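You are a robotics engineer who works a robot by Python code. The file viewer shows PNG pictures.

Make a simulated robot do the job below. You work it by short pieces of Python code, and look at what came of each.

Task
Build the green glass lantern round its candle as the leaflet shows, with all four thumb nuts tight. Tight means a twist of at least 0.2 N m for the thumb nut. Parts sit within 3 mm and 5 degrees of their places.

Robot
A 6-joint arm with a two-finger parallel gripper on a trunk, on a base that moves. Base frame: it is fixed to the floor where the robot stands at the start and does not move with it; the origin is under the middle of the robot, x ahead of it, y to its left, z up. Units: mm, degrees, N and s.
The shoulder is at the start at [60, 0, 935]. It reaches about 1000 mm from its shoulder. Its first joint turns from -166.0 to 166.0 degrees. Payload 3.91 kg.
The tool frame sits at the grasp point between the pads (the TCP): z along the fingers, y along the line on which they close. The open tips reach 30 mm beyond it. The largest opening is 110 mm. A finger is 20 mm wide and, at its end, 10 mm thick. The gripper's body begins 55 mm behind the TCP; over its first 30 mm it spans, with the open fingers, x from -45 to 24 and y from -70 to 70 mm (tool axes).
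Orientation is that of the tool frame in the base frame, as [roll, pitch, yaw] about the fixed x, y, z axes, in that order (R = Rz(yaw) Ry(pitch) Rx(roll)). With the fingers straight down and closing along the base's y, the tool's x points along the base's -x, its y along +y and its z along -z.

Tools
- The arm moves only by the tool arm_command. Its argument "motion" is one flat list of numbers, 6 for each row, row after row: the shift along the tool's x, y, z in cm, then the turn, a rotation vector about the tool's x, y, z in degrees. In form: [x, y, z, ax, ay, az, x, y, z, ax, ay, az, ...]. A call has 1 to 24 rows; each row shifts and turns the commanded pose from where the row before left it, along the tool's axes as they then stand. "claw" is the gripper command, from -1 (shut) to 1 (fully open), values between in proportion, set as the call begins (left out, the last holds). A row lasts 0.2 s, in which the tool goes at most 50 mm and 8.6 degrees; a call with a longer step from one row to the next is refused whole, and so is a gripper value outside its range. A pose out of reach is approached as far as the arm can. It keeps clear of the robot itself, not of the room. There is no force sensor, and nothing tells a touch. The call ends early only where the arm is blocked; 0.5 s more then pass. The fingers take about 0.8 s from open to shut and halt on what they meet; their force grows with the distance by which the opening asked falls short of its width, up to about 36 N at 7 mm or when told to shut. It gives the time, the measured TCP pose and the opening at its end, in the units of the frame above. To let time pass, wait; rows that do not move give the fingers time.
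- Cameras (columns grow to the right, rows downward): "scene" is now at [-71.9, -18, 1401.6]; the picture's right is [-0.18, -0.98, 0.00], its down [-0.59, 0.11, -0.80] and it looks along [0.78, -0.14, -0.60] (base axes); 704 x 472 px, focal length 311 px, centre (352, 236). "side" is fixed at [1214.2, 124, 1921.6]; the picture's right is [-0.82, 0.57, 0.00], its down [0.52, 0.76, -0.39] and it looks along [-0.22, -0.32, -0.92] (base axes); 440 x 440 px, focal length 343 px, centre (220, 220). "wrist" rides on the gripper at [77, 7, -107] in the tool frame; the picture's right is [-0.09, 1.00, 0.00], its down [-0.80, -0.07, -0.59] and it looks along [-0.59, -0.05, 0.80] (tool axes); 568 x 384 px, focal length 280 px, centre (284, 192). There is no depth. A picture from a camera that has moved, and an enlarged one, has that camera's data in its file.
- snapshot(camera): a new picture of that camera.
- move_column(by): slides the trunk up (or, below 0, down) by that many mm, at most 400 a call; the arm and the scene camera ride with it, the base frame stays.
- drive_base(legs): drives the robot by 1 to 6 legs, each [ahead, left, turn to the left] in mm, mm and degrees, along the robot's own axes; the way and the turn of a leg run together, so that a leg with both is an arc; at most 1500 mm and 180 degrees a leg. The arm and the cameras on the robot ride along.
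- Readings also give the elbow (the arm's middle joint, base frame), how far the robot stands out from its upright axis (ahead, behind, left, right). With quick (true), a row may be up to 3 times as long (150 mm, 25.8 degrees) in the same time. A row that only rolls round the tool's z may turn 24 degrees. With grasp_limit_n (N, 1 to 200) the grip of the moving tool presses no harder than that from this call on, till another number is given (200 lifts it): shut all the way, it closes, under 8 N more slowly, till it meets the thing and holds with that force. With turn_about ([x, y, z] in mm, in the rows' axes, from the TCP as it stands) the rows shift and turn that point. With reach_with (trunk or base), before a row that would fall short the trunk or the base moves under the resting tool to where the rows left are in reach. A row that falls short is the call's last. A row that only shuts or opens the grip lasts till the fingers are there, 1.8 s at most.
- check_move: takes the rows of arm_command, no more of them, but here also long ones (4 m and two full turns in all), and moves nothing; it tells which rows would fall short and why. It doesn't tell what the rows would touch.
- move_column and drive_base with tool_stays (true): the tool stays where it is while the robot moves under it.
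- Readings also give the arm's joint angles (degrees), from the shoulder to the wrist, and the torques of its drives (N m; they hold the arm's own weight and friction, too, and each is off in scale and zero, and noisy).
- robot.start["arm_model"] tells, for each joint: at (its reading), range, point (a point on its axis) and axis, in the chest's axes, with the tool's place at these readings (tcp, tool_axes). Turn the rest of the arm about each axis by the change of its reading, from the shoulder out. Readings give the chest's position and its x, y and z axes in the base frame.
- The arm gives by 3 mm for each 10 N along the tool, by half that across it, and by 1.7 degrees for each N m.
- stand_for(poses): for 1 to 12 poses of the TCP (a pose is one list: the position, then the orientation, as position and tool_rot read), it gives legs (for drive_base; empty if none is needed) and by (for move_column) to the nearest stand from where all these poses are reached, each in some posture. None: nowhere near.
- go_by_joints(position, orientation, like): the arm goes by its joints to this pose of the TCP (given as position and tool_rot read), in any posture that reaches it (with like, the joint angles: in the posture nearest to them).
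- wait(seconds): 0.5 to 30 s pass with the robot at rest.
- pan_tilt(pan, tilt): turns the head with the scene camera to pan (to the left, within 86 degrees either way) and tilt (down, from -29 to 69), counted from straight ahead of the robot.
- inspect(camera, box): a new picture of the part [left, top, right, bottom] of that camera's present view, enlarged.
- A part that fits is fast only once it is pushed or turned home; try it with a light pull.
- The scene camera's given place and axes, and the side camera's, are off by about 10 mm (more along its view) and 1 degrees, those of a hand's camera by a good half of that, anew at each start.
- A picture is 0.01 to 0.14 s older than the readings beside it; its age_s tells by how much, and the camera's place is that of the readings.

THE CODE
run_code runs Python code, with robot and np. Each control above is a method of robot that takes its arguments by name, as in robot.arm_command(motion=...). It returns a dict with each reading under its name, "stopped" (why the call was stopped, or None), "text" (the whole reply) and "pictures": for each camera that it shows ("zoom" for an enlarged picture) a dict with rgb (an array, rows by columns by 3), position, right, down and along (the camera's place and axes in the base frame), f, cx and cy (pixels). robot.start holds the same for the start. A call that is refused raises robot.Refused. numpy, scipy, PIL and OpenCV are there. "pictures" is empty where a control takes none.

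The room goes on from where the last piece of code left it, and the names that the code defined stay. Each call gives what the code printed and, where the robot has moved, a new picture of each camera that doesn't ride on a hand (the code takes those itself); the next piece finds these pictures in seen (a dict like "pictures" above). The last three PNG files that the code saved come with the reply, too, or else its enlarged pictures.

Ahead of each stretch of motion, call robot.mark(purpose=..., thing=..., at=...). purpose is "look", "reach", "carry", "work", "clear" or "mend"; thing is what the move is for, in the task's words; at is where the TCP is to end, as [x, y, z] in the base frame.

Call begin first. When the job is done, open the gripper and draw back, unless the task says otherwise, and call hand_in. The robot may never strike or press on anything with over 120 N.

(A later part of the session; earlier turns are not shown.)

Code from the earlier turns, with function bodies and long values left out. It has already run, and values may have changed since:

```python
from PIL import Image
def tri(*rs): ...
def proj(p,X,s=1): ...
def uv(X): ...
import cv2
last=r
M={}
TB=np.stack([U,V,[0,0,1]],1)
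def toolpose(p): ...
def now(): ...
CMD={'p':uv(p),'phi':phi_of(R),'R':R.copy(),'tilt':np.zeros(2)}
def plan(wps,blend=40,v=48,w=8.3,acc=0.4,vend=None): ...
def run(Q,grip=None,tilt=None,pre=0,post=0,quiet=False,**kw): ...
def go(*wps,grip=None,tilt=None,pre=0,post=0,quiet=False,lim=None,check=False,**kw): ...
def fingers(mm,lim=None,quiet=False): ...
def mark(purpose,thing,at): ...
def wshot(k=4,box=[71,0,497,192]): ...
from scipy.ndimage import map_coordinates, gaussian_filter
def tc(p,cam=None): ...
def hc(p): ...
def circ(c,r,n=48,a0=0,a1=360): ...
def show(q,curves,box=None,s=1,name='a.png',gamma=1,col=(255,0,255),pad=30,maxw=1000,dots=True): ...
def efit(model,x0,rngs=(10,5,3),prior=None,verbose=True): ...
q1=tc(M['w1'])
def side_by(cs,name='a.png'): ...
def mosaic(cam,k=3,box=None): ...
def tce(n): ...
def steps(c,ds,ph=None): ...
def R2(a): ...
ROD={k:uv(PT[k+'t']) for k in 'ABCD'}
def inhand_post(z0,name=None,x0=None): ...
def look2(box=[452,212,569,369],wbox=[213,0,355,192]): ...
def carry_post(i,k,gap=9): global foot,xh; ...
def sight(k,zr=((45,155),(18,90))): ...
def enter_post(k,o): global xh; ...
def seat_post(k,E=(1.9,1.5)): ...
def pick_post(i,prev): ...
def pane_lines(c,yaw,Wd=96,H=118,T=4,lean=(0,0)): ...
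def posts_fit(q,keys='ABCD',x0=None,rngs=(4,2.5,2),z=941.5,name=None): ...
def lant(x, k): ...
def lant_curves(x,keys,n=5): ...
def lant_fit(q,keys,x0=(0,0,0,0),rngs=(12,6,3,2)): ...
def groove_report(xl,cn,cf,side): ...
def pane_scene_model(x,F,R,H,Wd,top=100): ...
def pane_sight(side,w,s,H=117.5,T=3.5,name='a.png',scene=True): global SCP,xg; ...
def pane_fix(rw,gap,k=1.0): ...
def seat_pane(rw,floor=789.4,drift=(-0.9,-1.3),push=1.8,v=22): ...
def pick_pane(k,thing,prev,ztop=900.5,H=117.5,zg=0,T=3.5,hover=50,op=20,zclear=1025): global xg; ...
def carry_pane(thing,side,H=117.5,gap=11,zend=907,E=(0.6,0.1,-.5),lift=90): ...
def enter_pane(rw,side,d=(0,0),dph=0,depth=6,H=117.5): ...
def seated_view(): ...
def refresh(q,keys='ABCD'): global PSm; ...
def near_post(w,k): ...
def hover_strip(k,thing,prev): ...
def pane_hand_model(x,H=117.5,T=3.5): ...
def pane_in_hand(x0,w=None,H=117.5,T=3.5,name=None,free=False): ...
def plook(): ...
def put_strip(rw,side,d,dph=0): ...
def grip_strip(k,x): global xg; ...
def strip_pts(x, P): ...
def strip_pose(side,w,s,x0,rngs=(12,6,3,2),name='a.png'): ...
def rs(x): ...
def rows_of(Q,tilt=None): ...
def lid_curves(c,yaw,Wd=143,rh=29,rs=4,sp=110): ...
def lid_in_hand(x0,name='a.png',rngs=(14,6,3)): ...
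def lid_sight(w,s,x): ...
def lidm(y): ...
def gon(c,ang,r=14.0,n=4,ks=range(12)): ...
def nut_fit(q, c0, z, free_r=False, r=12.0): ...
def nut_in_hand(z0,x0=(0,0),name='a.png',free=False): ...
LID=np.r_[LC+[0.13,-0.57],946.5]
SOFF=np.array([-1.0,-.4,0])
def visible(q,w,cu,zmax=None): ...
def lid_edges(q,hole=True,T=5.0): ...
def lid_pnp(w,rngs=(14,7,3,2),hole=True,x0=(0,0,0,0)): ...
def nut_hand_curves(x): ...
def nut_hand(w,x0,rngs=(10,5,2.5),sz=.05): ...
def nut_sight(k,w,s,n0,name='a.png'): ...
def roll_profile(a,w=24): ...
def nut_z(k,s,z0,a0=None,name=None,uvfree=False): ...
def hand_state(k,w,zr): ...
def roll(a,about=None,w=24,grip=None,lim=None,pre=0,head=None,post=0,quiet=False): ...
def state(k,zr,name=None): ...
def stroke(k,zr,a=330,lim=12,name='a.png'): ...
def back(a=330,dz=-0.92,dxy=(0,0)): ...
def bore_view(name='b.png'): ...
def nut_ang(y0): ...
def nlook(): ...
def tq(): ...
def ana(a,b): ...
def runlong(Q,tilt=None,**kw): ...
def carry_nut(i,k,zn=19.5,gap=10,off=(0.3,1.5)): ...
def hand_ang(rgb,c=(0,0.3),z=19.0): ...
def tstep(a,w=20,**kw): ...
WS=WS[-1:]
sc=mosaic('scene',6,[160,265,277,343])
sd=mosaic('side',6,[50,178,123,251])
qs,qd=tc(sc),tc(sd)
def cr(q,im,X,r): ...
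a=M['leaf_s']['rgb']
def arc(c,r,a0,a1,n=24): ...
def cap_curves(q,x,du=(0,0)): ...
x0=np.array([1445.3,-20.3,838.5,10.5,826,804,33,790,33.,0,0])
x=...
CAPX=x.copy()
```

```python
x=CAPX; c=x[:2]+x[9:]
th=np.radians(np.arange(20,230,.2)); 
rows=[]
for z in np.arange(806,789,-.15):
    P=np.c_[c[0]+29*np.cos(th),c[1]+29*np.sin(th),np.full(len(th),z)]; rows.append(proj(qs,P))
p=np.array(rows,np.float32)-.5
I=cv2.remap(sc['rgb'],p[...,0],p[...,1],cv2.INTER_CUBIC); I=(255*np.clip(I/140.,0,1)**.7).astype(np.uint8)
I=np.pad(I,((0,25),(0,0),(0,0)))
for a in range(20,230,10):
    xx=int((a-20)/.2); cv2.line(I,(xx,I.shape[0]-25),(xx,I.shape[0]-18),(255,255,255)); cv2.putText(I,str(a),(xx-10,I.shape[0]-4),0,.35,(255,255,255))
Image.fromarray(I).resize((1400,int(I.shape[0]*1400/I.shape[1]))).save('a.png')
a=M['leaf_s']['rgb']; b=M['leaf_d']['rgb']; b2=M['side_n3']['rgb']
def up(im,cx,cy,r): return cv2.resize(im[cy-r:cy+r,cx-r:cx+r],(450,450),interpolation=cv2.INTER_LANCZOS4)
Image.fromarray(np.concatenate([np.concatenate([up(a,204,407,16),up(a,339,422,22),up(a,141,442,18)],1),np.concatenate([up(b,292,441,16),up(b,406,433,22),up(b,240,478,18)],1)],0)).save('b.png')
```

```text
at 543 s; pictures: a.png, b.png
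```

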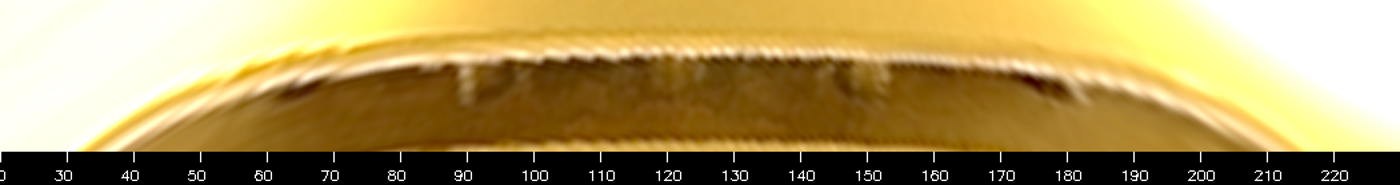

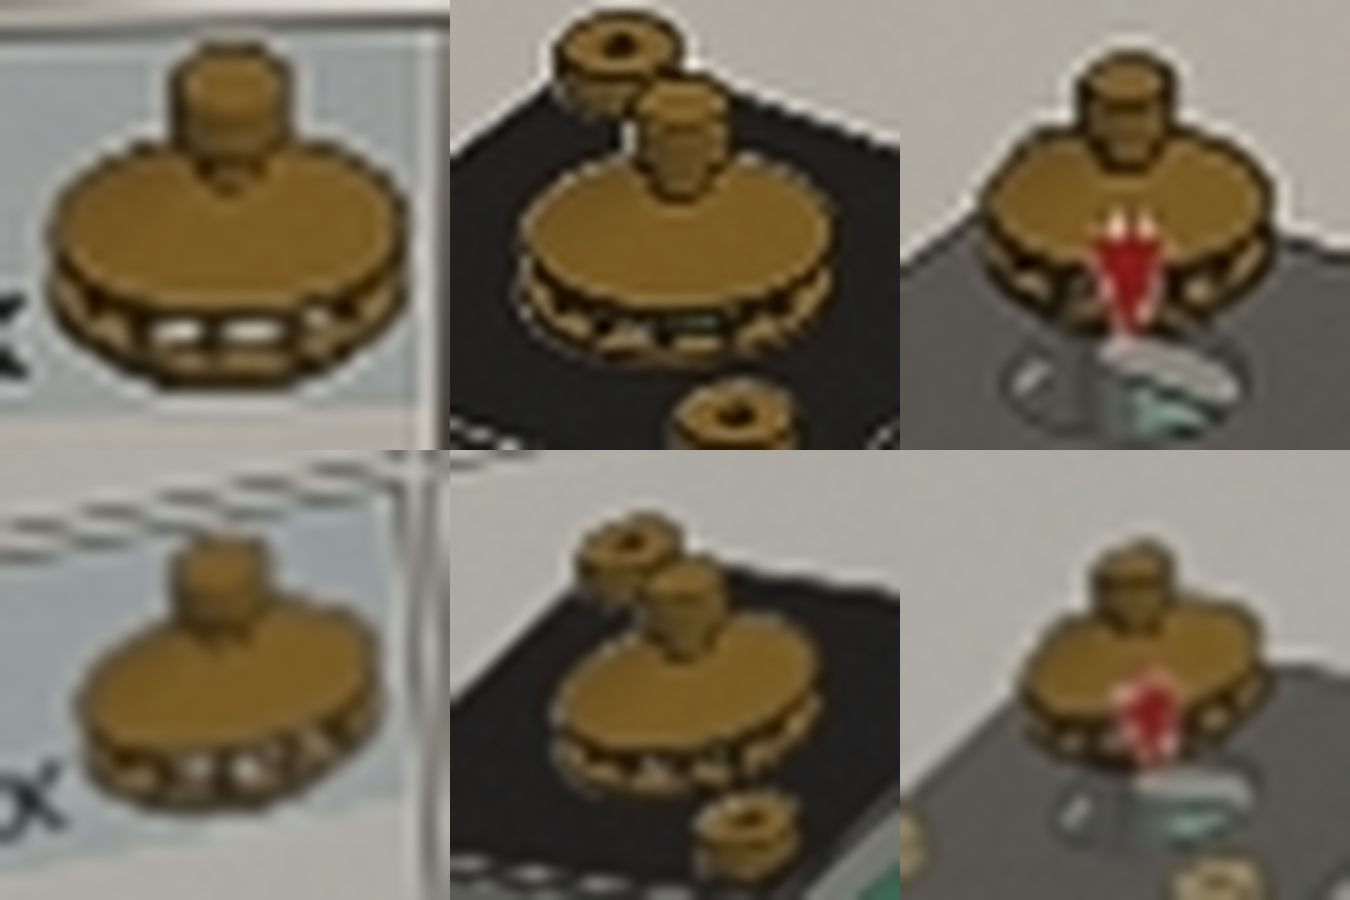

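```python
c=CMD['p'].copy()
mark('clear','thumb nut 4',(c[0],c[1],1030))
fingers(40); tq()
WS.append(mosaic('wrist',6,[237,120,331,184])['rgb']); Image.fromarray(np.concatenate(WS[-2:],1)).save('b.png')
n=CAPX[:2]+[0.3,-0.2]
mark('reach','cap',(n[0],n[1],851))
Q=plan([(c[0],c[1],1032,CMD['phi']),(800,c[1]-40,1032),(n[0]-1.5,n[1]-1,960,0),(n[0]-1.5,n[1]-1,888,0)],blend=[22,60,45],v=49.5)
print(len(Q)); run(Q,tilt=(0,0))
w=wshot(); q=tc(w); M['cap_w']=w
def capw_curves(q,x):
    o=q['position']; a=np.degrees(np.arctan2(o[1]-x[1],o[0]-x[0]))
    return [arc([x[0],x[1],x[2]],x[3],a+95,a+265),arc([x[0],x[1],x[4]],x[3],a-70,a+70),arc([x[0],x[1],x[5]],x[6],a-85,a+85,50)]
x0=np.array([*CAPX[:2],838.8,10.66,826.6,804,33.3])
x=efit(lambda x:[(q,c) for c in capw_curves(q,x)],x0,rngs=(12,6,3),prior=[9,9,.3,1,1,2,1])
a=show(q,capw_curves(q,x),name='a.png',maxw=900,pad=150)
```

```text
t 543.9 at [579.54 144.38 983.01] err [ 4.2   4.06 -1.59] dphi 0.03 tilt [0.07 0.05] open 40.0  
   J [60.1, 50.3, 0.0, 68.6, 0.1, 61.2, 43.8] T [0.65, -24.52, 0.01, -8.39, -0.68, 0.07, -0.09] trunk [-510.0, 30.0]
   >> T6 net 0.03 dphi 0.03 open 40.0
22
t 549.5 at [1446.33  -22.52  888.02] err [ 2.52 -1.07  0.02] dphi -0.42 tilt [-0.14  0.31] open 40.0  
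   J [-32.7, 61.4, 0.0, 64.4, 0.2, 54.4, 133.2] T [0.1, -28.19, -0.23, -7.4, -0.78, -0.12, -0.09] trunk [-510.0, 30.0]
fit [1446.08  -20.26  838.77   10.92  827.19  803.67   32.78] med res 0.22 sd [0.17 0.04 0.3  0.07 0.57 0.54 0.09]
at 549 s; pictures: scene, side, b.png, a.png
```

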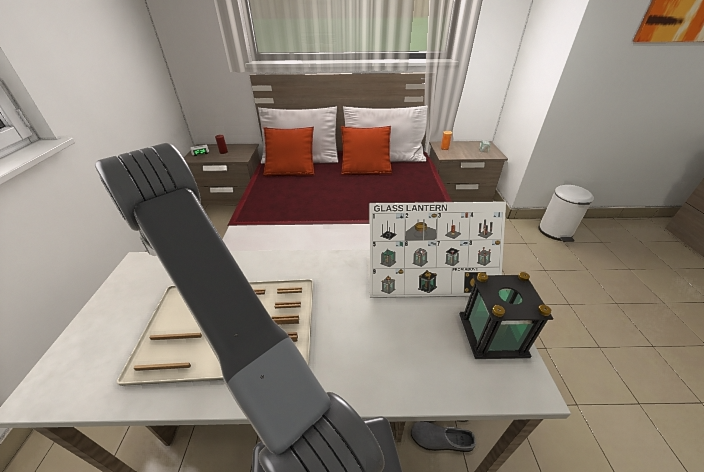

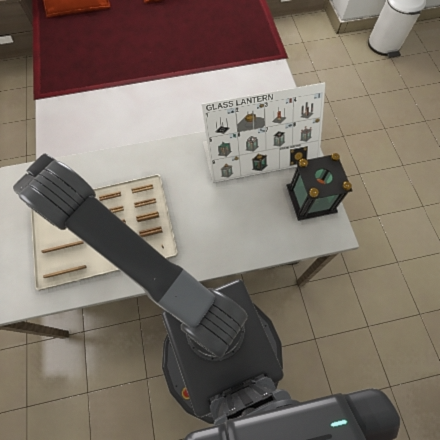

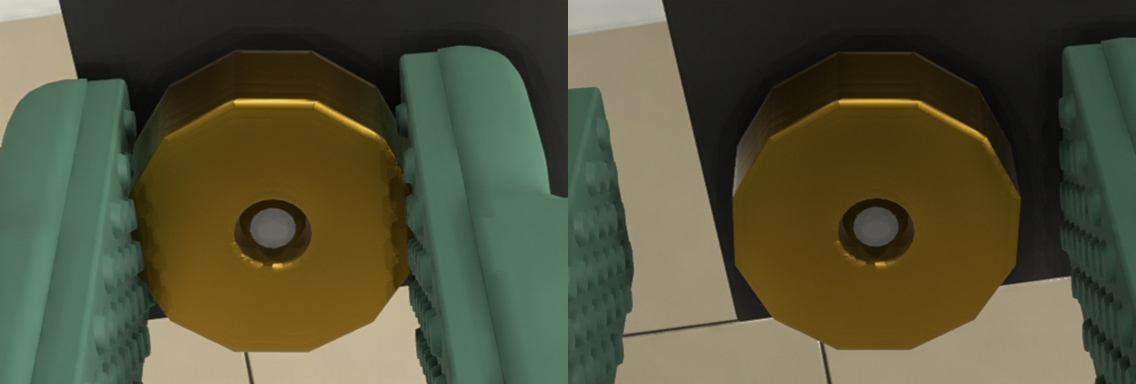

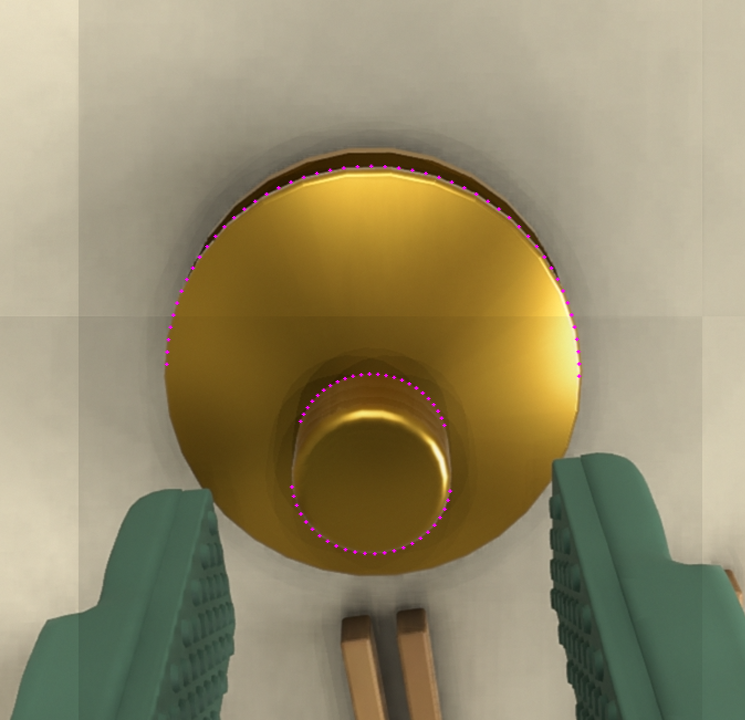

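```python
go((1443.6,-19.9,852,0),v=20)
def caph_curves(x):
    # tool frame: x,y,z knob top,tilt x,tilt y  (z grows downward)
    ax=np.array([x[3]/57.3,x[4]/57.3,1]); ax/=np.linalg.norm(ax); e1=np.array([1,0,0])-ax*ax[0]; e1/=np.linalg.norm(e1); e2=np.cross(ax,e1)
    def A(d,r,a0,a1,n):
        a=np.radians(np.linspace(a0,a1,n)); return np.array(x[:3])+ax*d+r*(np.outer(np.cos(a),e1)+np.outer(np.sin(a),e2))
    return [A(0,10.9,130,230,20),A(11.6,10.9,-50,50,20),A(35.1,32.8,-75,75,50)]
def cap_hand(w,x0=(0,0,11.5,0,0),prior=(9,9,2,1,1),name=None):
    h=hc(w); x=efit(lambda x:[(h,c) for c in caph_curves(x)],x0,rngs=(12,6,3),prior=prior,verbose=True)
    return x,show(h,caph_curves(x),name=name,maxw=700,pad=60)
w=wshot(); xh,_=cap_hand(w,name='a.png')
```

```text
t 550.7 at [1445.94  -21.42  849.85] err [ 2.34 -1.52 -2.15] dphi -0.48 tilt [-0.23  0.28] open 40.0  
   J [-32.8, 64.8, 0.0, 64.4, 0.2, 51.0, 133.3] T [0.24, -28.32, -0.04, -6.69, -0.73, -0.14, -0.11] trunk [-510.0, 30.0]
fit [-0.96 -0.35 12.58  0.21  0.14] med res 0.30 sd [0.17 0.09 0.26 0.25 0.2 ]
at 551 s; pictures: scene, side, a.png
```

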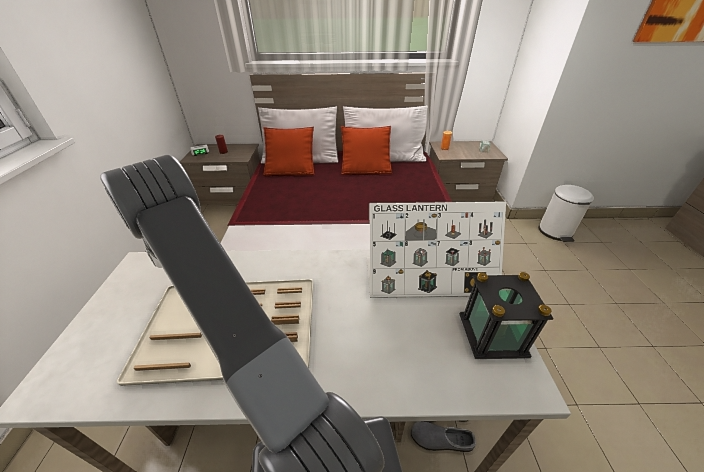

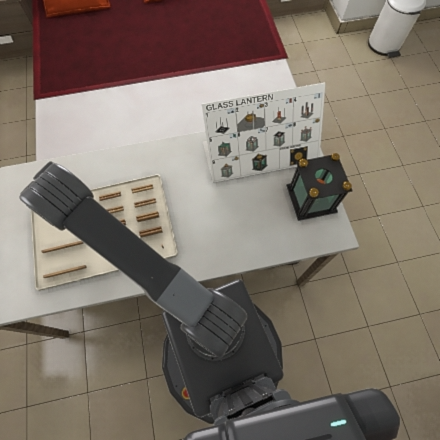

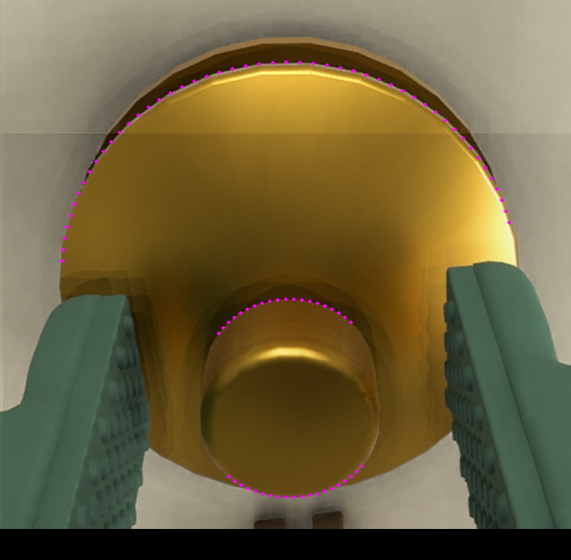

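```python
fingers(0,lim=25)
assert 17<last['opening']<23
w=wshot(); xh0,_=cap_hand(w,x0=xh); ZPICK=uv(now()[0])[2]
c=CMD['p'].copy(); t=np.array([LID[0]-0.5,LID[1]-0.8,1026.])
mark('carry','cap',(LID[0],LID[1],1005))
Q=plan([(c[0],c[1],c[2]+90,0),(830,t[1]-10,1066),(t[0],t[1],1064,-1),(t[0],t[1],t[2]+4,-1)],blend=[65,70,20],v=49.8)
Q=np.r_[Q,steps(t,[(0,0,0)],-1)]; print(len(Q))
run(Q,tilt=(0,-.05))
M['lw']=w=wshot(box=[0,0,568,192]); M['ls']=s=mosaic('scene',6,[452,255,569,333])
xh,c1=cap_hand(w,x0=xh0)
tt,x,cs,q=lid_pnp(w,hole=False); print('TCP',tt,'fit',x,'real err',tt-CMD['p'])
side_by([show(q,cs,name=None,maxw=800,gamma=.7),c1],'a.png'); Image.fromarray(s['rgb']).save('b.png')
```

```text
t 552.6 at [1446.28  -20.61  850.57] err [ 2.68 -0.71 -1.43] dphi -0.05 tilt [-0.18  0.26] open 21.0  
   J [-32.9, 64.8, 0.0, 64.5, 0.1, 50.9, 133.1] T [-0.06, -28.2, 0.0, -6.92, -0.67, 0.05, -0.1] trunk [-510.0, 30.0]
fit [-1.26 -0.08 12.58  0.39  0.15] med res 0.28 sd [0.17 0.09 0.24 0.25 0.2 ]
22
t 558.1 at [ 632.82   88.05 1024.97] err [ 1.66  4.58 -1.03] dphi -0.08 tilt [-0.04  0.11] open 21.0  
   J [52.4, 46.1, 0.0, 69.0, -0.2, 64.9, 48.9] T [0.19, -25.26, -0.34, -9.04, -0.84, 0.05, -0.14] trunk [-510.0, 30.0]
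fit [-0.58  0.02 11.34 -0.55  0.11] med res 0.34 sd [0.17 0.07 0.25 0.26 0.18]
TCP [ 632.82   86.59 1023.44] fit [-0.01  1.47  1.53 -0.05] real err [ 1.67  3.11 -2.56]
at 558 s; pictures: scene, side, a.png, b.png
```

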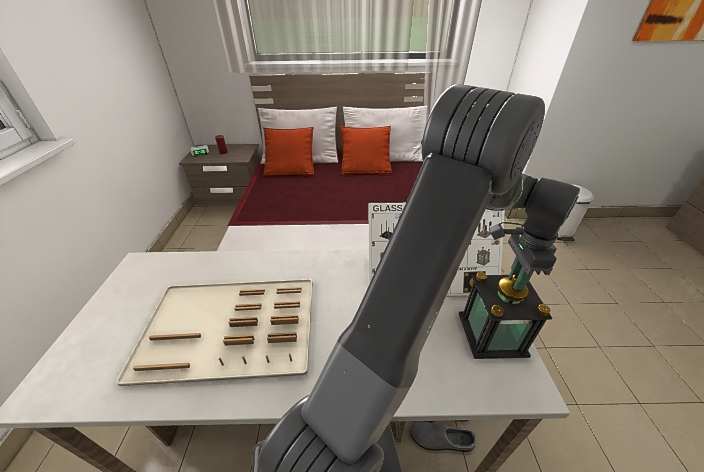

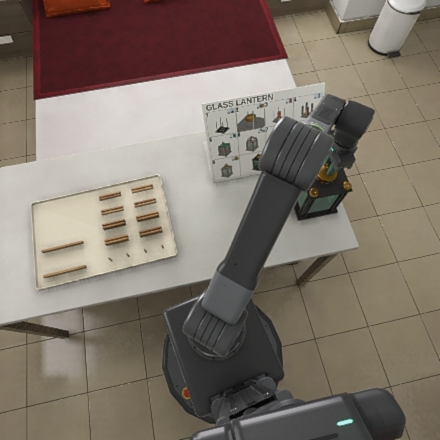

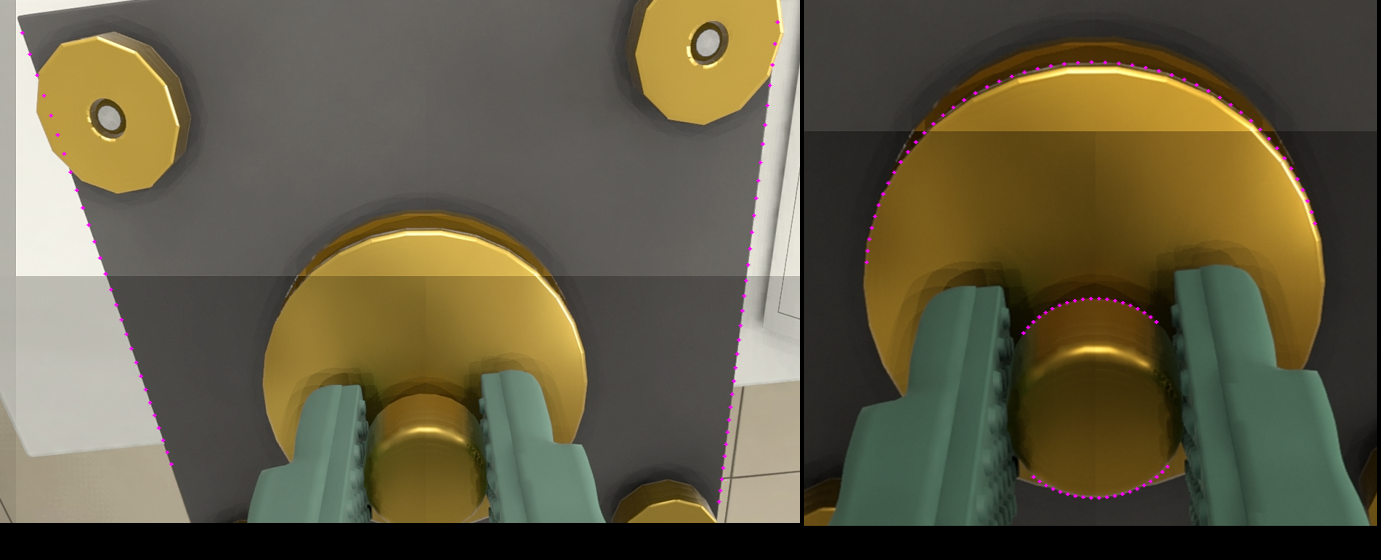

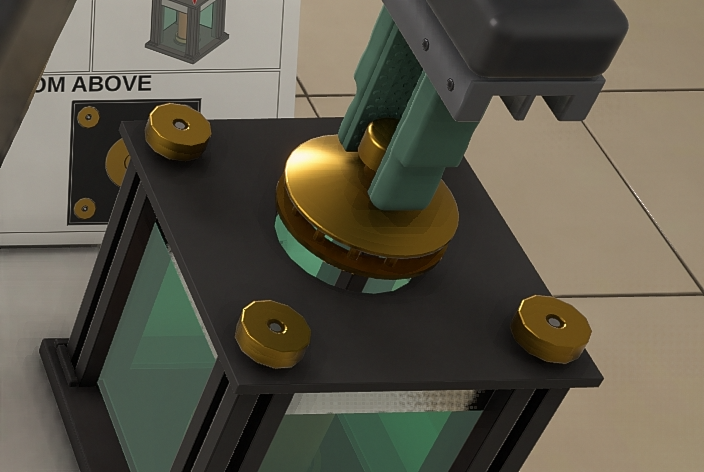

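```python
def lantern_pnp(w,x0=(0,0,0,0),rngs=(12,6,3)):
    q=tc(w); t,R=toolpose(w); t=uv(t); cs=[]
    nuts=[ROD[k]+[0,0,1.5] for k in 'ABCD']
    H_,W_=q['rgb'].shape[:2]
    for cu in lid_edges(q,False):
        P=proj(q,cu); ok=visible(q,w,cu)
        for N in nuts+[t-[0,0,50]]:
            pn=proj(q,N); rr=np.linalg.norm(proj(q,N+[0,16 if N[2]<965 else 36,0])-pn); ok&=np.linalg.norm(P-pn,axis=1)>rr
        idx=np.where(ok)[0]
        for g in np.split(idx,np.where(np.diff(idx)>1)[0]+1):
            if len(g)>=3: cs.append(cu[g])
    bores=[]
    for N in nuts:
        cu=circ(N,3.4,30)
        if visible(q,w,cu).all(): bores.append(cu)
    f=lambda x,c: (c-t)@R2(x[3]).T+t+x[:3]
    cs=cs+bores
    x=efit(lambda x:[(q,f(x,c)) for c in cs],x0,rngs=rngs,prior=[9,9,1.5,.3],verbose=True)
    return t-x[:3],x,[f(x,c) for c in cs],q
def cap_sight(w,s,xh,x0=(0,1.4,1,0),name='a.png'):
    tt,x,cs,q=lantern_pnp(w,x0); t,R=toolpose(w); R=TB.T@R
    ax=np.array([xh[3]/57.3,xh[4]/57.3,1]); rim=tt+R@(np.array(xh[:3])+35.1*ax); bot=tt+R@(np.array(xh[:3])+55.8*ax)
    print('TCP',tt,'real err',tt-CMD['p'],'| rim - hole',rim-LID,'spigot end - hole',bot-LID)
    qs=tc(s); o=qs['position']; a=np.degrees(np.arctan2(o[1]-LID[1],o[0]-LID[0]))
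    # scene camera: lid edges first, then the rim
    L=[c for c in lid_edges(qs,False)]
    d=efit(lambda d:[(qs,circ(ROD[k]+[d[0],d[1],1.5],3.4,20)) for k in 'ACD'],SOFF[:2],rngs=(3,2),verbose=False)
    m=lambda z:[arc([z[0],z[1],rim[2]],32.9,a-110,a+75,50),arc([z[0],z[1],rim[2]-9.6],32.9,a-70,a+70,30)]
    z=efit(lambda z:[(qs,c) for c in m(z)],rim[:2]+d,rngs=(3,2),verbose=False)
    o1=q['position']-x[:3]; o2=o-np.r_[d,0]; P2=np.r_[z-d,rim[2]]
    X,miss=tri((o1,(rim-o1)/np.linalg.norm(rim-o1)),(o2,(P2-o2)/np.linalg.norm(P2-o2)))
    print('scene off',d,'rim - hole: scene',z-d-LID[:2],'both',X-LID,miss)
    side_by([show(q,cs,name=None,maxw=800,gamma=.7),show(qs,m(z)+[circ(ROD[k]+[d[0],d[1],1.5],3.4,20) for k in 'ACD'],name=None,maxw=700,gamma=.7)],name)
    return tt,rim,X
tt,rim,X=cap_sight(w,s,[-1.0,0,12,0,0.1])
```

```text
fit [-0.27  1.43  1.47 -0.05] med res 0.27 sd [0.04 0.03 0.07 0.03]
TCP [ 633.08   86.62 1023.5 ] real err [ 1.93  3.15 -2.5 ] | rim - hole [ 0.4  2.4 29.9] spigot end - hole [0.38 2.4  9.2 ]
scene off [-0.61 -0.06] rim - hole: scene [0.07 2.29] both [ 0.31  2.42 30.02] [0.1, 0.1]
at 558 s; pictures: a.png
```

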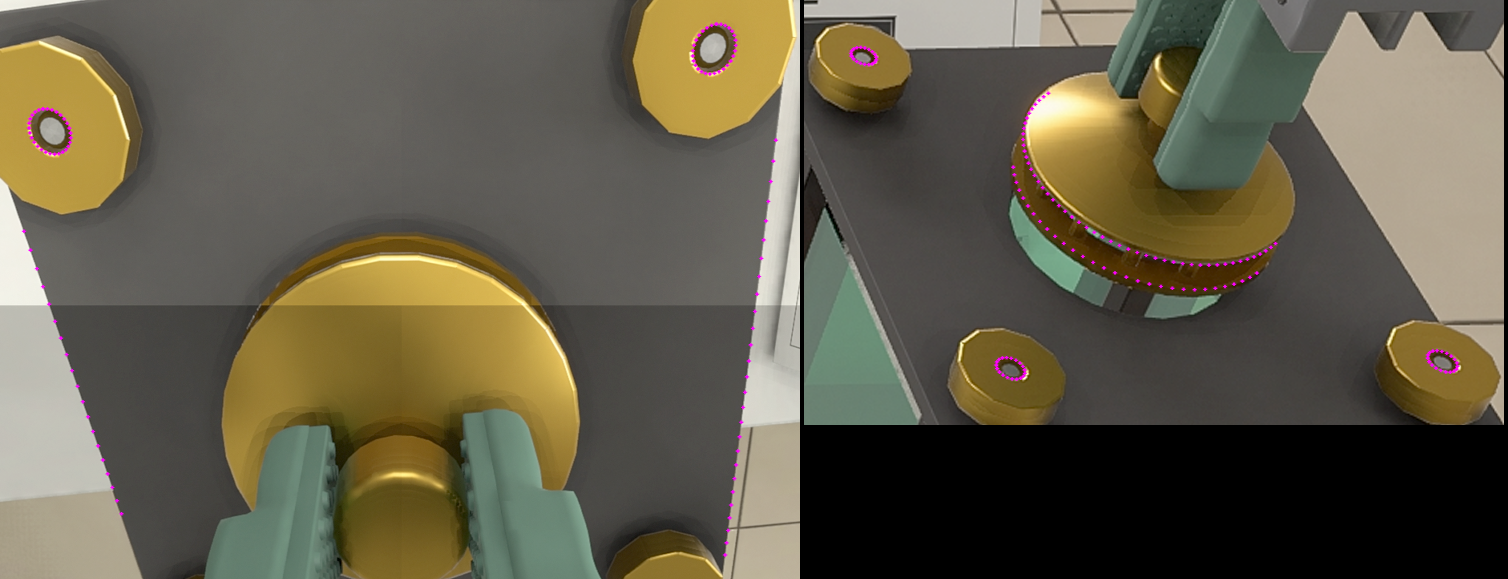

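```python
c=CMD['p'].copy()
run(steps(c,[(-.2,-1.0,-2.5),(-.3,-1.8,-5),(-.3,-1.8,-7),(-.3,-1.8,-7)]))
M['lw']=w=wshot(box=[0,0,568,192]); M['ls']=s=mosaic('scene',6,[452,255,569,333])
tt,rim,X=cap_sight(w,s,[-1.0,0,12,0,0.1])
```

```text
t 559.0 at [ 632.78   84.72 1016.94] err [ 1.92  3.04 -2.06] dphi -0.01 tilt [-0.    0.24] open 21.0  
   J [52.2, 46.9, 0.0, 69.0, -0.2, 64.2, 49.0] T [-0.07, -25.34, -0.3, -8.87, -0.85, -0.07, -0.1] trunk [-510.0, 30.0]
fit [-0.4   0.9   1.19 -0.01] med res 0.36 sd [0.04 0.03 0.07 0.03]
TCP [ 633.18   83.82 1015.75] real err [ 2.32  2.14 -3.25] | rim - hole [ 0.52 -0.3  22.15] spigot end - hole [ 0.52 -0.25  1.45]
scene off [-0.82 -0.07] rim - hole: scene [ 0.27 -0.29] both [ 0.39 -0.28 22.14] [0.1, 0.1]
at 559 s; pictures: scene, side, a.png
```

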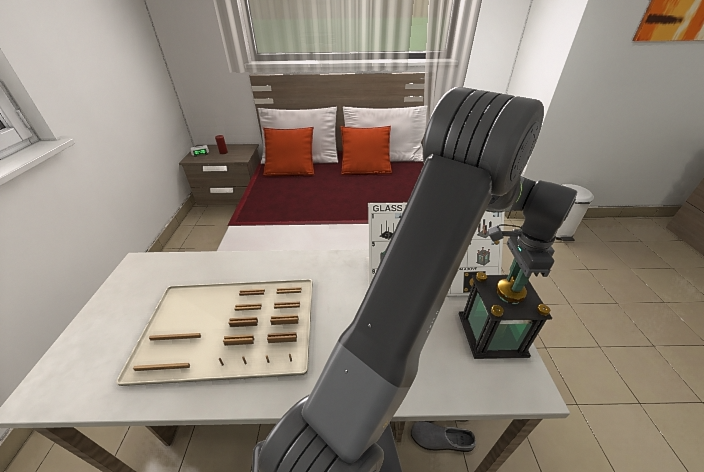

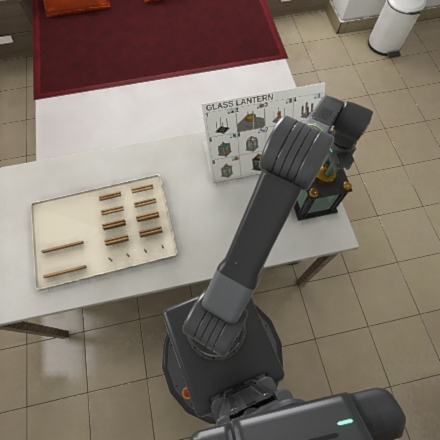

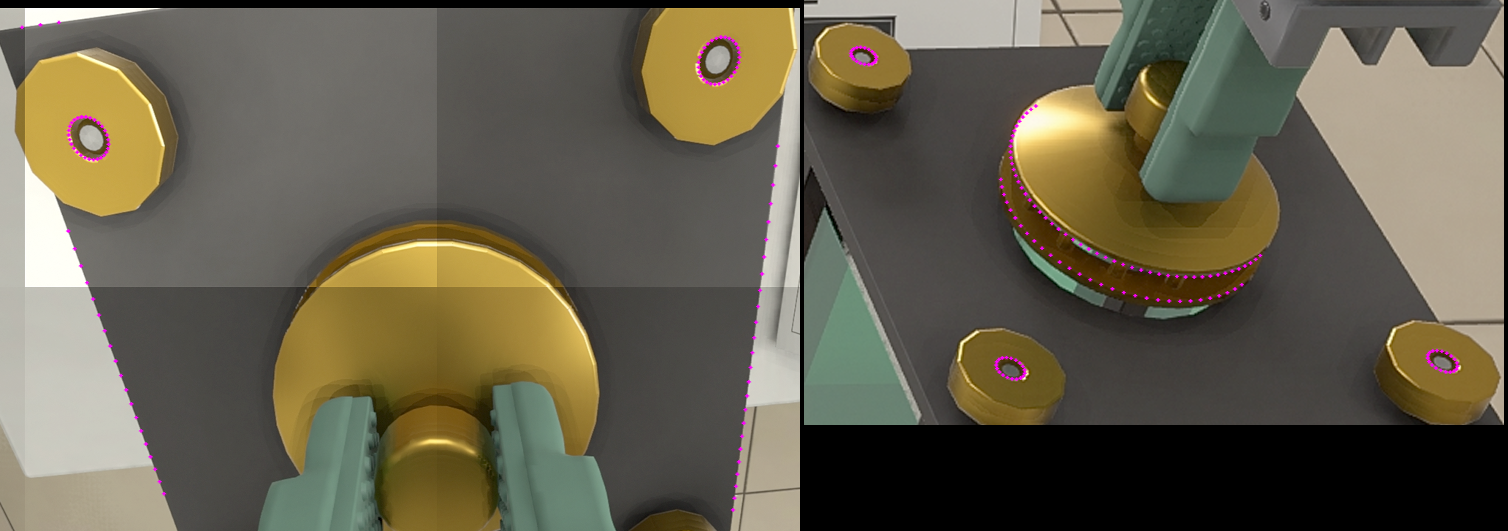

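```python
c=CMD['p'].copy()
run(steps(c,[(-.3,.1,-1.5),(-.4,.1,-4),(-.4,.1,-6.5),(-.4,.1,-9),(-.4,.1,-11.3)]))
M['lw']=w=wshot(box=[0,0,568,192]); M['ls']=s=mosaic('scene',6,[452,255,569,333])
xh,_=cap_hand(w,x0=[-1,0,12,0,0.1])
tt,rim,X=cap_sight(w,s,[-1.0,0,12,0,0.1])
```

```text
t 560.2 at [ 633.31   84.16 1007.64] err [ 2.86  2.39 -0.06] dphi -0.09 tilt [-0.08  0.21] open 21.0  
   J [52.2, 47.7, 0.0, 69.3, -0.2, 63.1, 49.1] T [0.64, -22.76, -0.05, -8.22, -0.67, -0.33, -0.16] trunk [-510.0, 30.0]
fit [-0.33  0.11 11.21 -1.95 -0.54] med res 0.42 sd [0.18 0.07 0.27 0.28 0.21]
fit [ 0.24  0.7   0.95 -0.08] med res 0.34 sd [0.03 0.03 0.07 0.03]
TCP [ 633.08   83.47 1006.69] real err [ 2.62  1.69 -1.01] | rim - hole [ 0.35 -0.68 13.09] spigot end - hole [ 0.32 -0.64 -7.61]
scene off [-0.69 -0.05] rim - hole: scene [ 0.18 -0.61] both [ 0.23 -0.66 13.01] [0.1, 0.1]
at 560 s; pictures: scene, side, a.png
```

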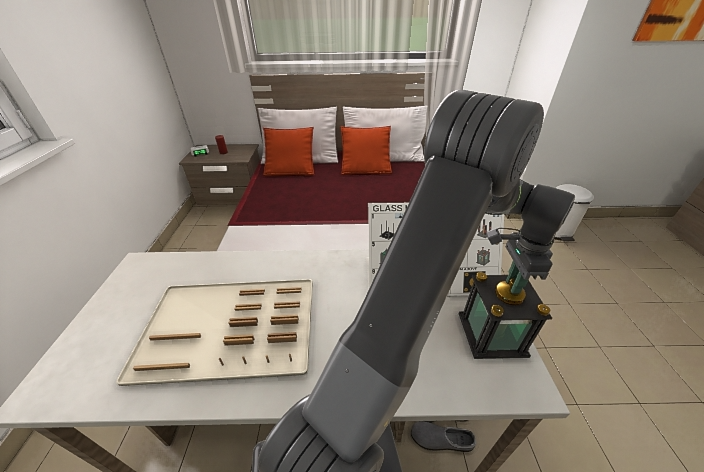

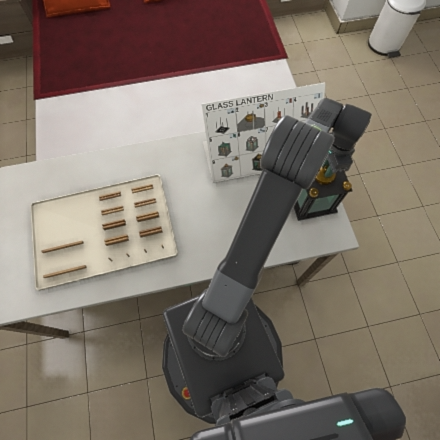

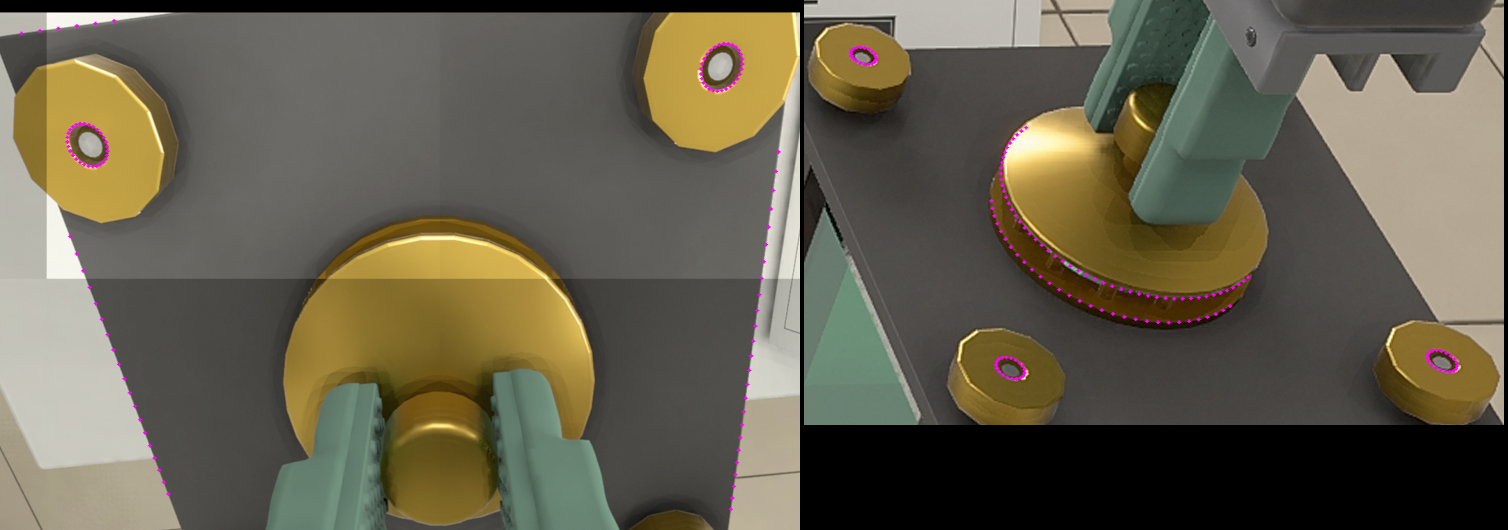

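```python
x=CAPX
def unroll(q,im,c,r,z0,z1,a0,a1):
    th=np.radians(np.linspace(a0,a1,120)); zs=np.arange(z0,z1,-.05)
    p=np.array([proj(q,np.c_[c[0]+r*np.cos(th),c[1]+r*np.sin(th),np.full(len(th),z)]) for z in zs],np.float32)-.5
    return zs,cv2.remap(im,p[...,0],p[...,1],cv2.INTER_CUBIC).astype(float).mean(1)
import matplotlib; matplotlib.use('Agg')
import matplotlib.pyplot as plt
fig,axs=plt.subplots(1,3,figsize=(14,4))
q1=tc(M['cap_s']); zs,I=unroll(q1,M['cap_s']['rgb'],x[:2]+x[9:],32.9,808,785,100,150); axs[0].plot(zs,I); axs[0].grid()
q1=tc(M['cap_d']); zs,I=unroll(q1,M['cap_d']['rgb'],x[:2],32.9,808,785,100,150); axs[1].plot(zs,I); axs[1].grid()
q1=tc(s); zs,I=unroll(q1,s['rgb'],X[:2]+[-.69,-.05],32.9,964,941,30,75); axs[2].plot(zs-946.5,I); axs[2].grid()
plt.savefig('a.png')
```

```text
Traceback (most recent call last):
  File "code180", line 6, in <module>
    import matplotlib; matplotlib.use('Agg')
    ^^^^^^^^^^^^^^^^^
ModuleNotFoundError: No module named 'matplotlib'
at 560 s; pictures: none, as the robot has not moved
```

```python
from scipy.signal import find_peaks
def pk(zs,I,off=0):
    g=np.linalg.norm(np.gradient(gaussian_filter(np.sqrt(np.maximum(I,0)),(4,0)),axis=0),axis=1); i,_=find_peaks(g,height=g.max()*.06); print([(round(float(zs[k]-off),2),round(float(g[k]*100),1)) for k in i])
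q1=tc(M['cap_s']); pk(*unroll(q1,M['cap_s']['rgb'],x[:2]+x[9:],32.9,808,785,100,150))
q1=tc(M['cap_d']); pk(*unroll(q1,M['cap_d']['rgb'],x[:2],32.9,808,785,100,150))
q1=tc(s); pk(*unroll(q1,s['rgb'],X[:2]+[-.69,-.05],32.9,964,941,30,75),946.5)
p=proj(q1,LID+[0,0,8]).astype(int); im=s['rgb'][p[1]-70:p[1]+90,p[0]-115:p[0]+115]
Image.fromarray((255*(cv2.resize(im,None,fx=5,fy=5,interpolation=cv2.INTER_CUBIC)/255.)**.55).astype(np.uint8)).save('a.png')
```

```text
[(807.1, 6.7), (806.05, 11.2), (804.9, 18.2), (803.75, 57.9), (802.7, 4.9), (795.4, 7.1), (794.3, 41.5), (793.1, 8.1), (792.05, 9.6), (791.0, 29.6), (790.05, 11.7), (787.1, 5.7)]
[(805.75, 12.2), (803.25, 30.1), (801.4, 1.9), (800.55, 2.6), (796.35, 3.5), (794.6, 23.1), (791.05, 4.6), (785.6, 2.6)]
[(17.05, 4.1), (16.25, 24.6), (15.25, 44.3), (14.0, 30.9), (12.15, 37.3), (11.15, 3.5), (4.4, 11.9), (3.4, 25.1), (2.6, 5.7), (1.5, 4.6), (0.65, 26.9)]
at 560 s; pictures: a.png
```

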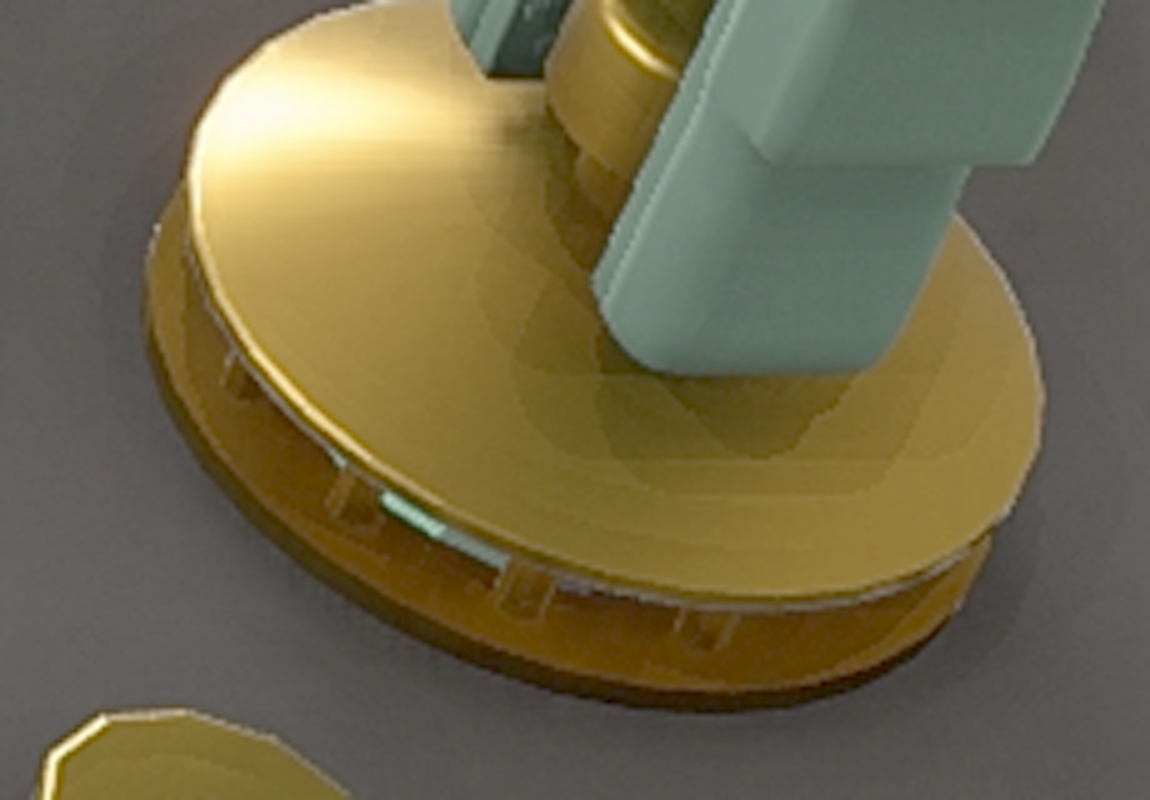

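```python
s_before=s
c=CMD['p'].copy(); mark('work','cap',c-[0,0,1])
run(steps(c,[(0,0,-2),(0,0,-4),(0,0,-5.5),(0,0,-5.5)]))
M['lw']=w=wshot(box=[0,0,568,192]); M['ls']=s=mosaic('scene',6,[452,255,569,333])
tt,rim,X2=cap_sight(w,s,[-1.0,0,12,0,0.1],name=None)
def shift(a,b,box):
    A,B=[cv2.cvtColor(x['rgb'],cv2.COLOR_RGB2GRAY).astype(np.float32)[box[1]:box[3],box[0]:box[2]] for x in (a,b)]
    Wm=np.eye(2,3,dtype=np.float32); cv2.findTransformECC(A,B,Wm,cv2.MOTION_TRANSLATION,(3,100,1e-6),None,3); return Wm[:,2]
q1=tc(s); p=proj(q1,LID+[20,24,6]).astype(int); pn=proj(q1,ROD['C']).astype(int); pa=proj(q1,ROD['A']).astype(int)
print('cap',shift(s_before,s,[p[0]-45,p[1]-25,p[0]+45,p[1]+25]),'nut C',shift(s_before,s,[pn[0]-45,pn[1]-35,pn[0]+45,pn[1]+45]),'nut A',shift(s_before,s,[pa[0]-40,pa[1]-30,pa[0]+40,pa[1]+40]),'px per mm down',proj(q1,LID-[0,0,1])-proj(q1,LID))
p=proj(q1,LID+[0,0,8]).astype(int); im=s['rgb'][p[1]-70:p[1]+90,p[0]-115:p[0]+115]
Image.fromarray((255*(cv2.resize(im,None,fx=4,fy=4,interpolation=cv2.INTER_CUBIC)/255.)**.55).astype(np.uint8)).save('a.png')
```

```text
t 561.1 at [ 632.22   84.61 1007.94] err [1.76 2.84 5.74] dphi 0.01 tilt [-0.1  -0.01] open 21.0  
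   J [52.3, 47.8, 0.0, 69.2, -0.1, 62.9, 49.0] T [1.43, -16.03, -0.04, -4.44, -0.21, -0.41, -0.17] trunk [-510.0, 30.0]
fit [-0.81  1.05  1.34 -0.01] med res 0.32 sd [0.04 0.03 0.06 0.03]
TCP [ 633.03   83.56 1006.6 ] real err [2.57 1.78 4.4 ] | rim - hole [ 0.29 -0.76 13.  ] spigot end - hole [ 0.25 -0.8  -7.7 ]
scene off [-0.71 -0.01] rim - hole: scene [-0.05 -0.73] both [ 0.11 -0.73 12.97] [0.2, 0.2]
Traceback (most recent call last):
  File "code182", line 5, in <module>
    tt,rim,X2=cap_sight(w,s,[-1.0,0,12,0,0.1],name=None)
              ~~~~~~~~~^^^^^^^^^^^^^^^^^^^^^^^^^^^^^^^^^
  File "code177", line 33, in cap_sight
    side_by([show(q,cs,name=None,maxw=800,gamma=.7),show(qs,m(z)+[circ(ROD[k]+[d[0],d[1],1.5],3.4,20) for k in 'ACD'],name=None,maxw=700,gamma=.7)],name)
    ~~~~~~~^^^^^^^^^^^^^^^^^^^^^^^^^^^^^^^^^^^^^^^^^^^^^^^^^^^^^^^^^^^^^^^^^^^^^^^^^^^^^^^^^^^^^^^^^^^^^^^^^^^^^^^^^^^^^^^^^^^^^^^^^^^^^^^^^^^^^^^^^^^^^^
  File "code16", line 61, in side_by
    h=max(c['ov'].shape[0] for c in cs); Image.fromarray(np.concatenate([np.pad(c['ov'],((0,h-c['ov'].shape[0]),(0,4),(0,0))) for c in cs],1)).save(name)
                                         ~~~~~~~~~~~~~~~~~~~~~~~~~~~~~~~~~~~~~~~~~~~~~~~~~~~~~~~~~~~~~~~~~~~~~~~~~~~~~~~~~~~~~~~~~~~~~~~~~~~~~~~~~~^^^^^^
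ValueError: unknown file extension:
at 561 s; pictures: scene, side, 1804_zoom.png, 1805_zoom.png, 1806_zoom.png
```

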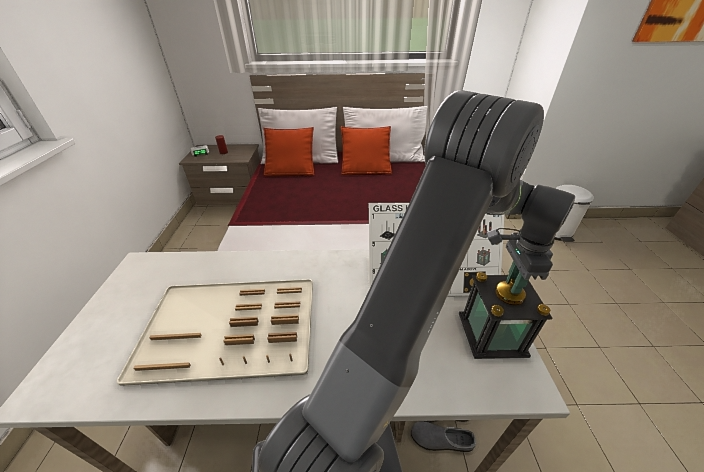

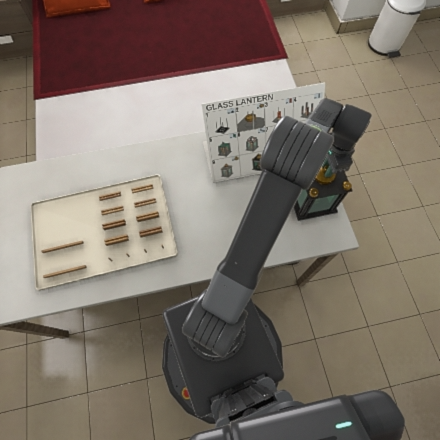

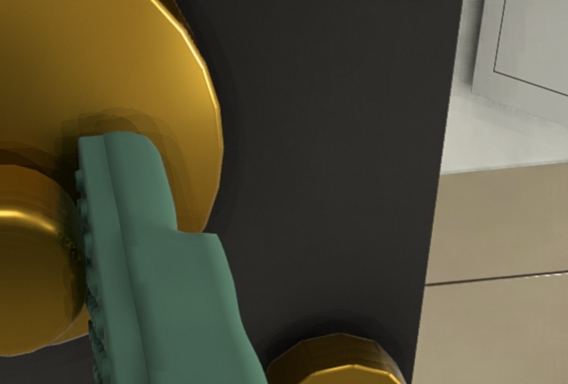

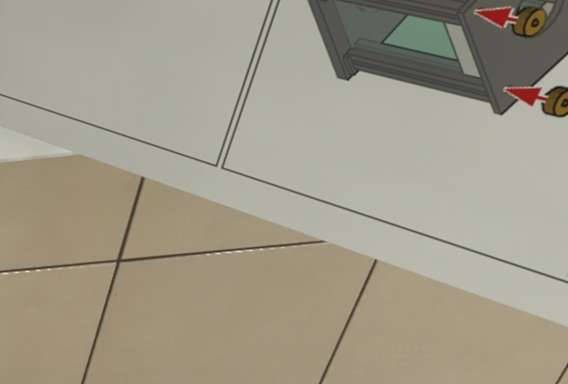

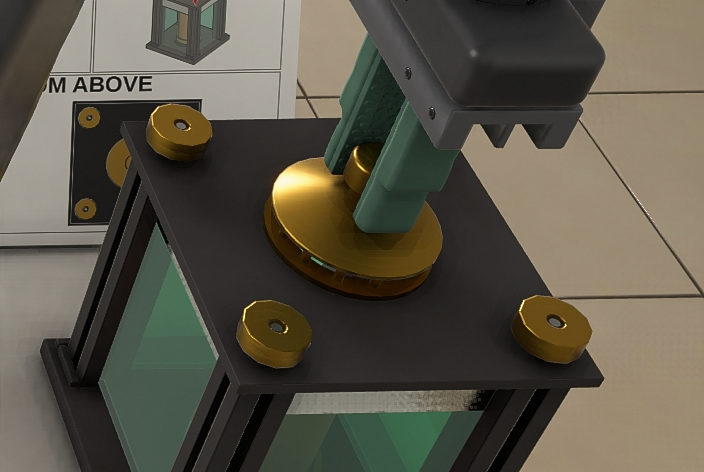

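```python
c=CMD['p'].copy()
mark('clear','cap',(800,170,1130))
run(steps(c,[(0,0,2.5),(0,0,5),(0,0,6.3)]))
fingers(50)
c=CMD['p'].copy()
go((c[0],c[1],1085,CMD['phi']),(800,170,1130,CMD['phi']),blend=35,grip=110 if False else None)
Image.new('RGB',(8,8)).save('x.png')
s=mosaic('scene',6,[447,255,564,363]); d=mosaic('side',5,[190,70,370,230]); M['fin_s'],M['fin_d']=s,d
Image.fromarray((255*(s['rgb']/255.)**.75).astype(np.uint8)).save('a.png')
c0=M['side_n3']['rgb'][350:800,500:950]; d0=d['rgb'][350:800,500:950]
Image.fromarray(np.concatenate([d0,ana(c0,d0)],1)).resize((1500,750),Image.LANCZOS).save('b.png')
Image.fromarray(robot.snapshot(camera='wrist')['pictures']['wrist']['rgb']).save('c.png')
```

```text
t 561.9 at [ 632.13   84.58 1007.9 ] err [ 1.68  2.8  -0.6 ] dphi 0.02 tilt [0.   0.04] open 21.0  
   J [52.3, 47.6, 0.0, 69.3, -0.1, 63.0, 48.9] T [0.57, -24.14, -0.09, -7.87, -0.82, -0.04, -0.12] trunk [-510.0, 30.0]
t 562.7 at [ 633.65   83.57 1005.18] err [ 3.2   1.8  -3.32] dphi -0.05 tilt [0.03 0.12] open 50.0  
   J [52.2, 47.8, 0.0, 69.4, -0.1, 62.8, 49.0] T [0.06, -25.19, 0.0, -8.07, -0.79, -0.02, -0.12] trunk [-510.0, 30.0]
t 565.1 at [ 803.43  171.27 1127.14] err [ 3.43  1.27 -2.86] dphi 0.04 tilt [ 0.05 -0.03] open 50.0  
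   J [42.6, 18.2, 0.0, 94.7, 0.0, 67.2, 58.6] T [0.33, -12.61, -0.14, -8.99, -0.83, 0.03, -0.14] trunk [-510.0, 30.0]
at 565 s; pictures: scene, side, a.png, b.png, c.png
```

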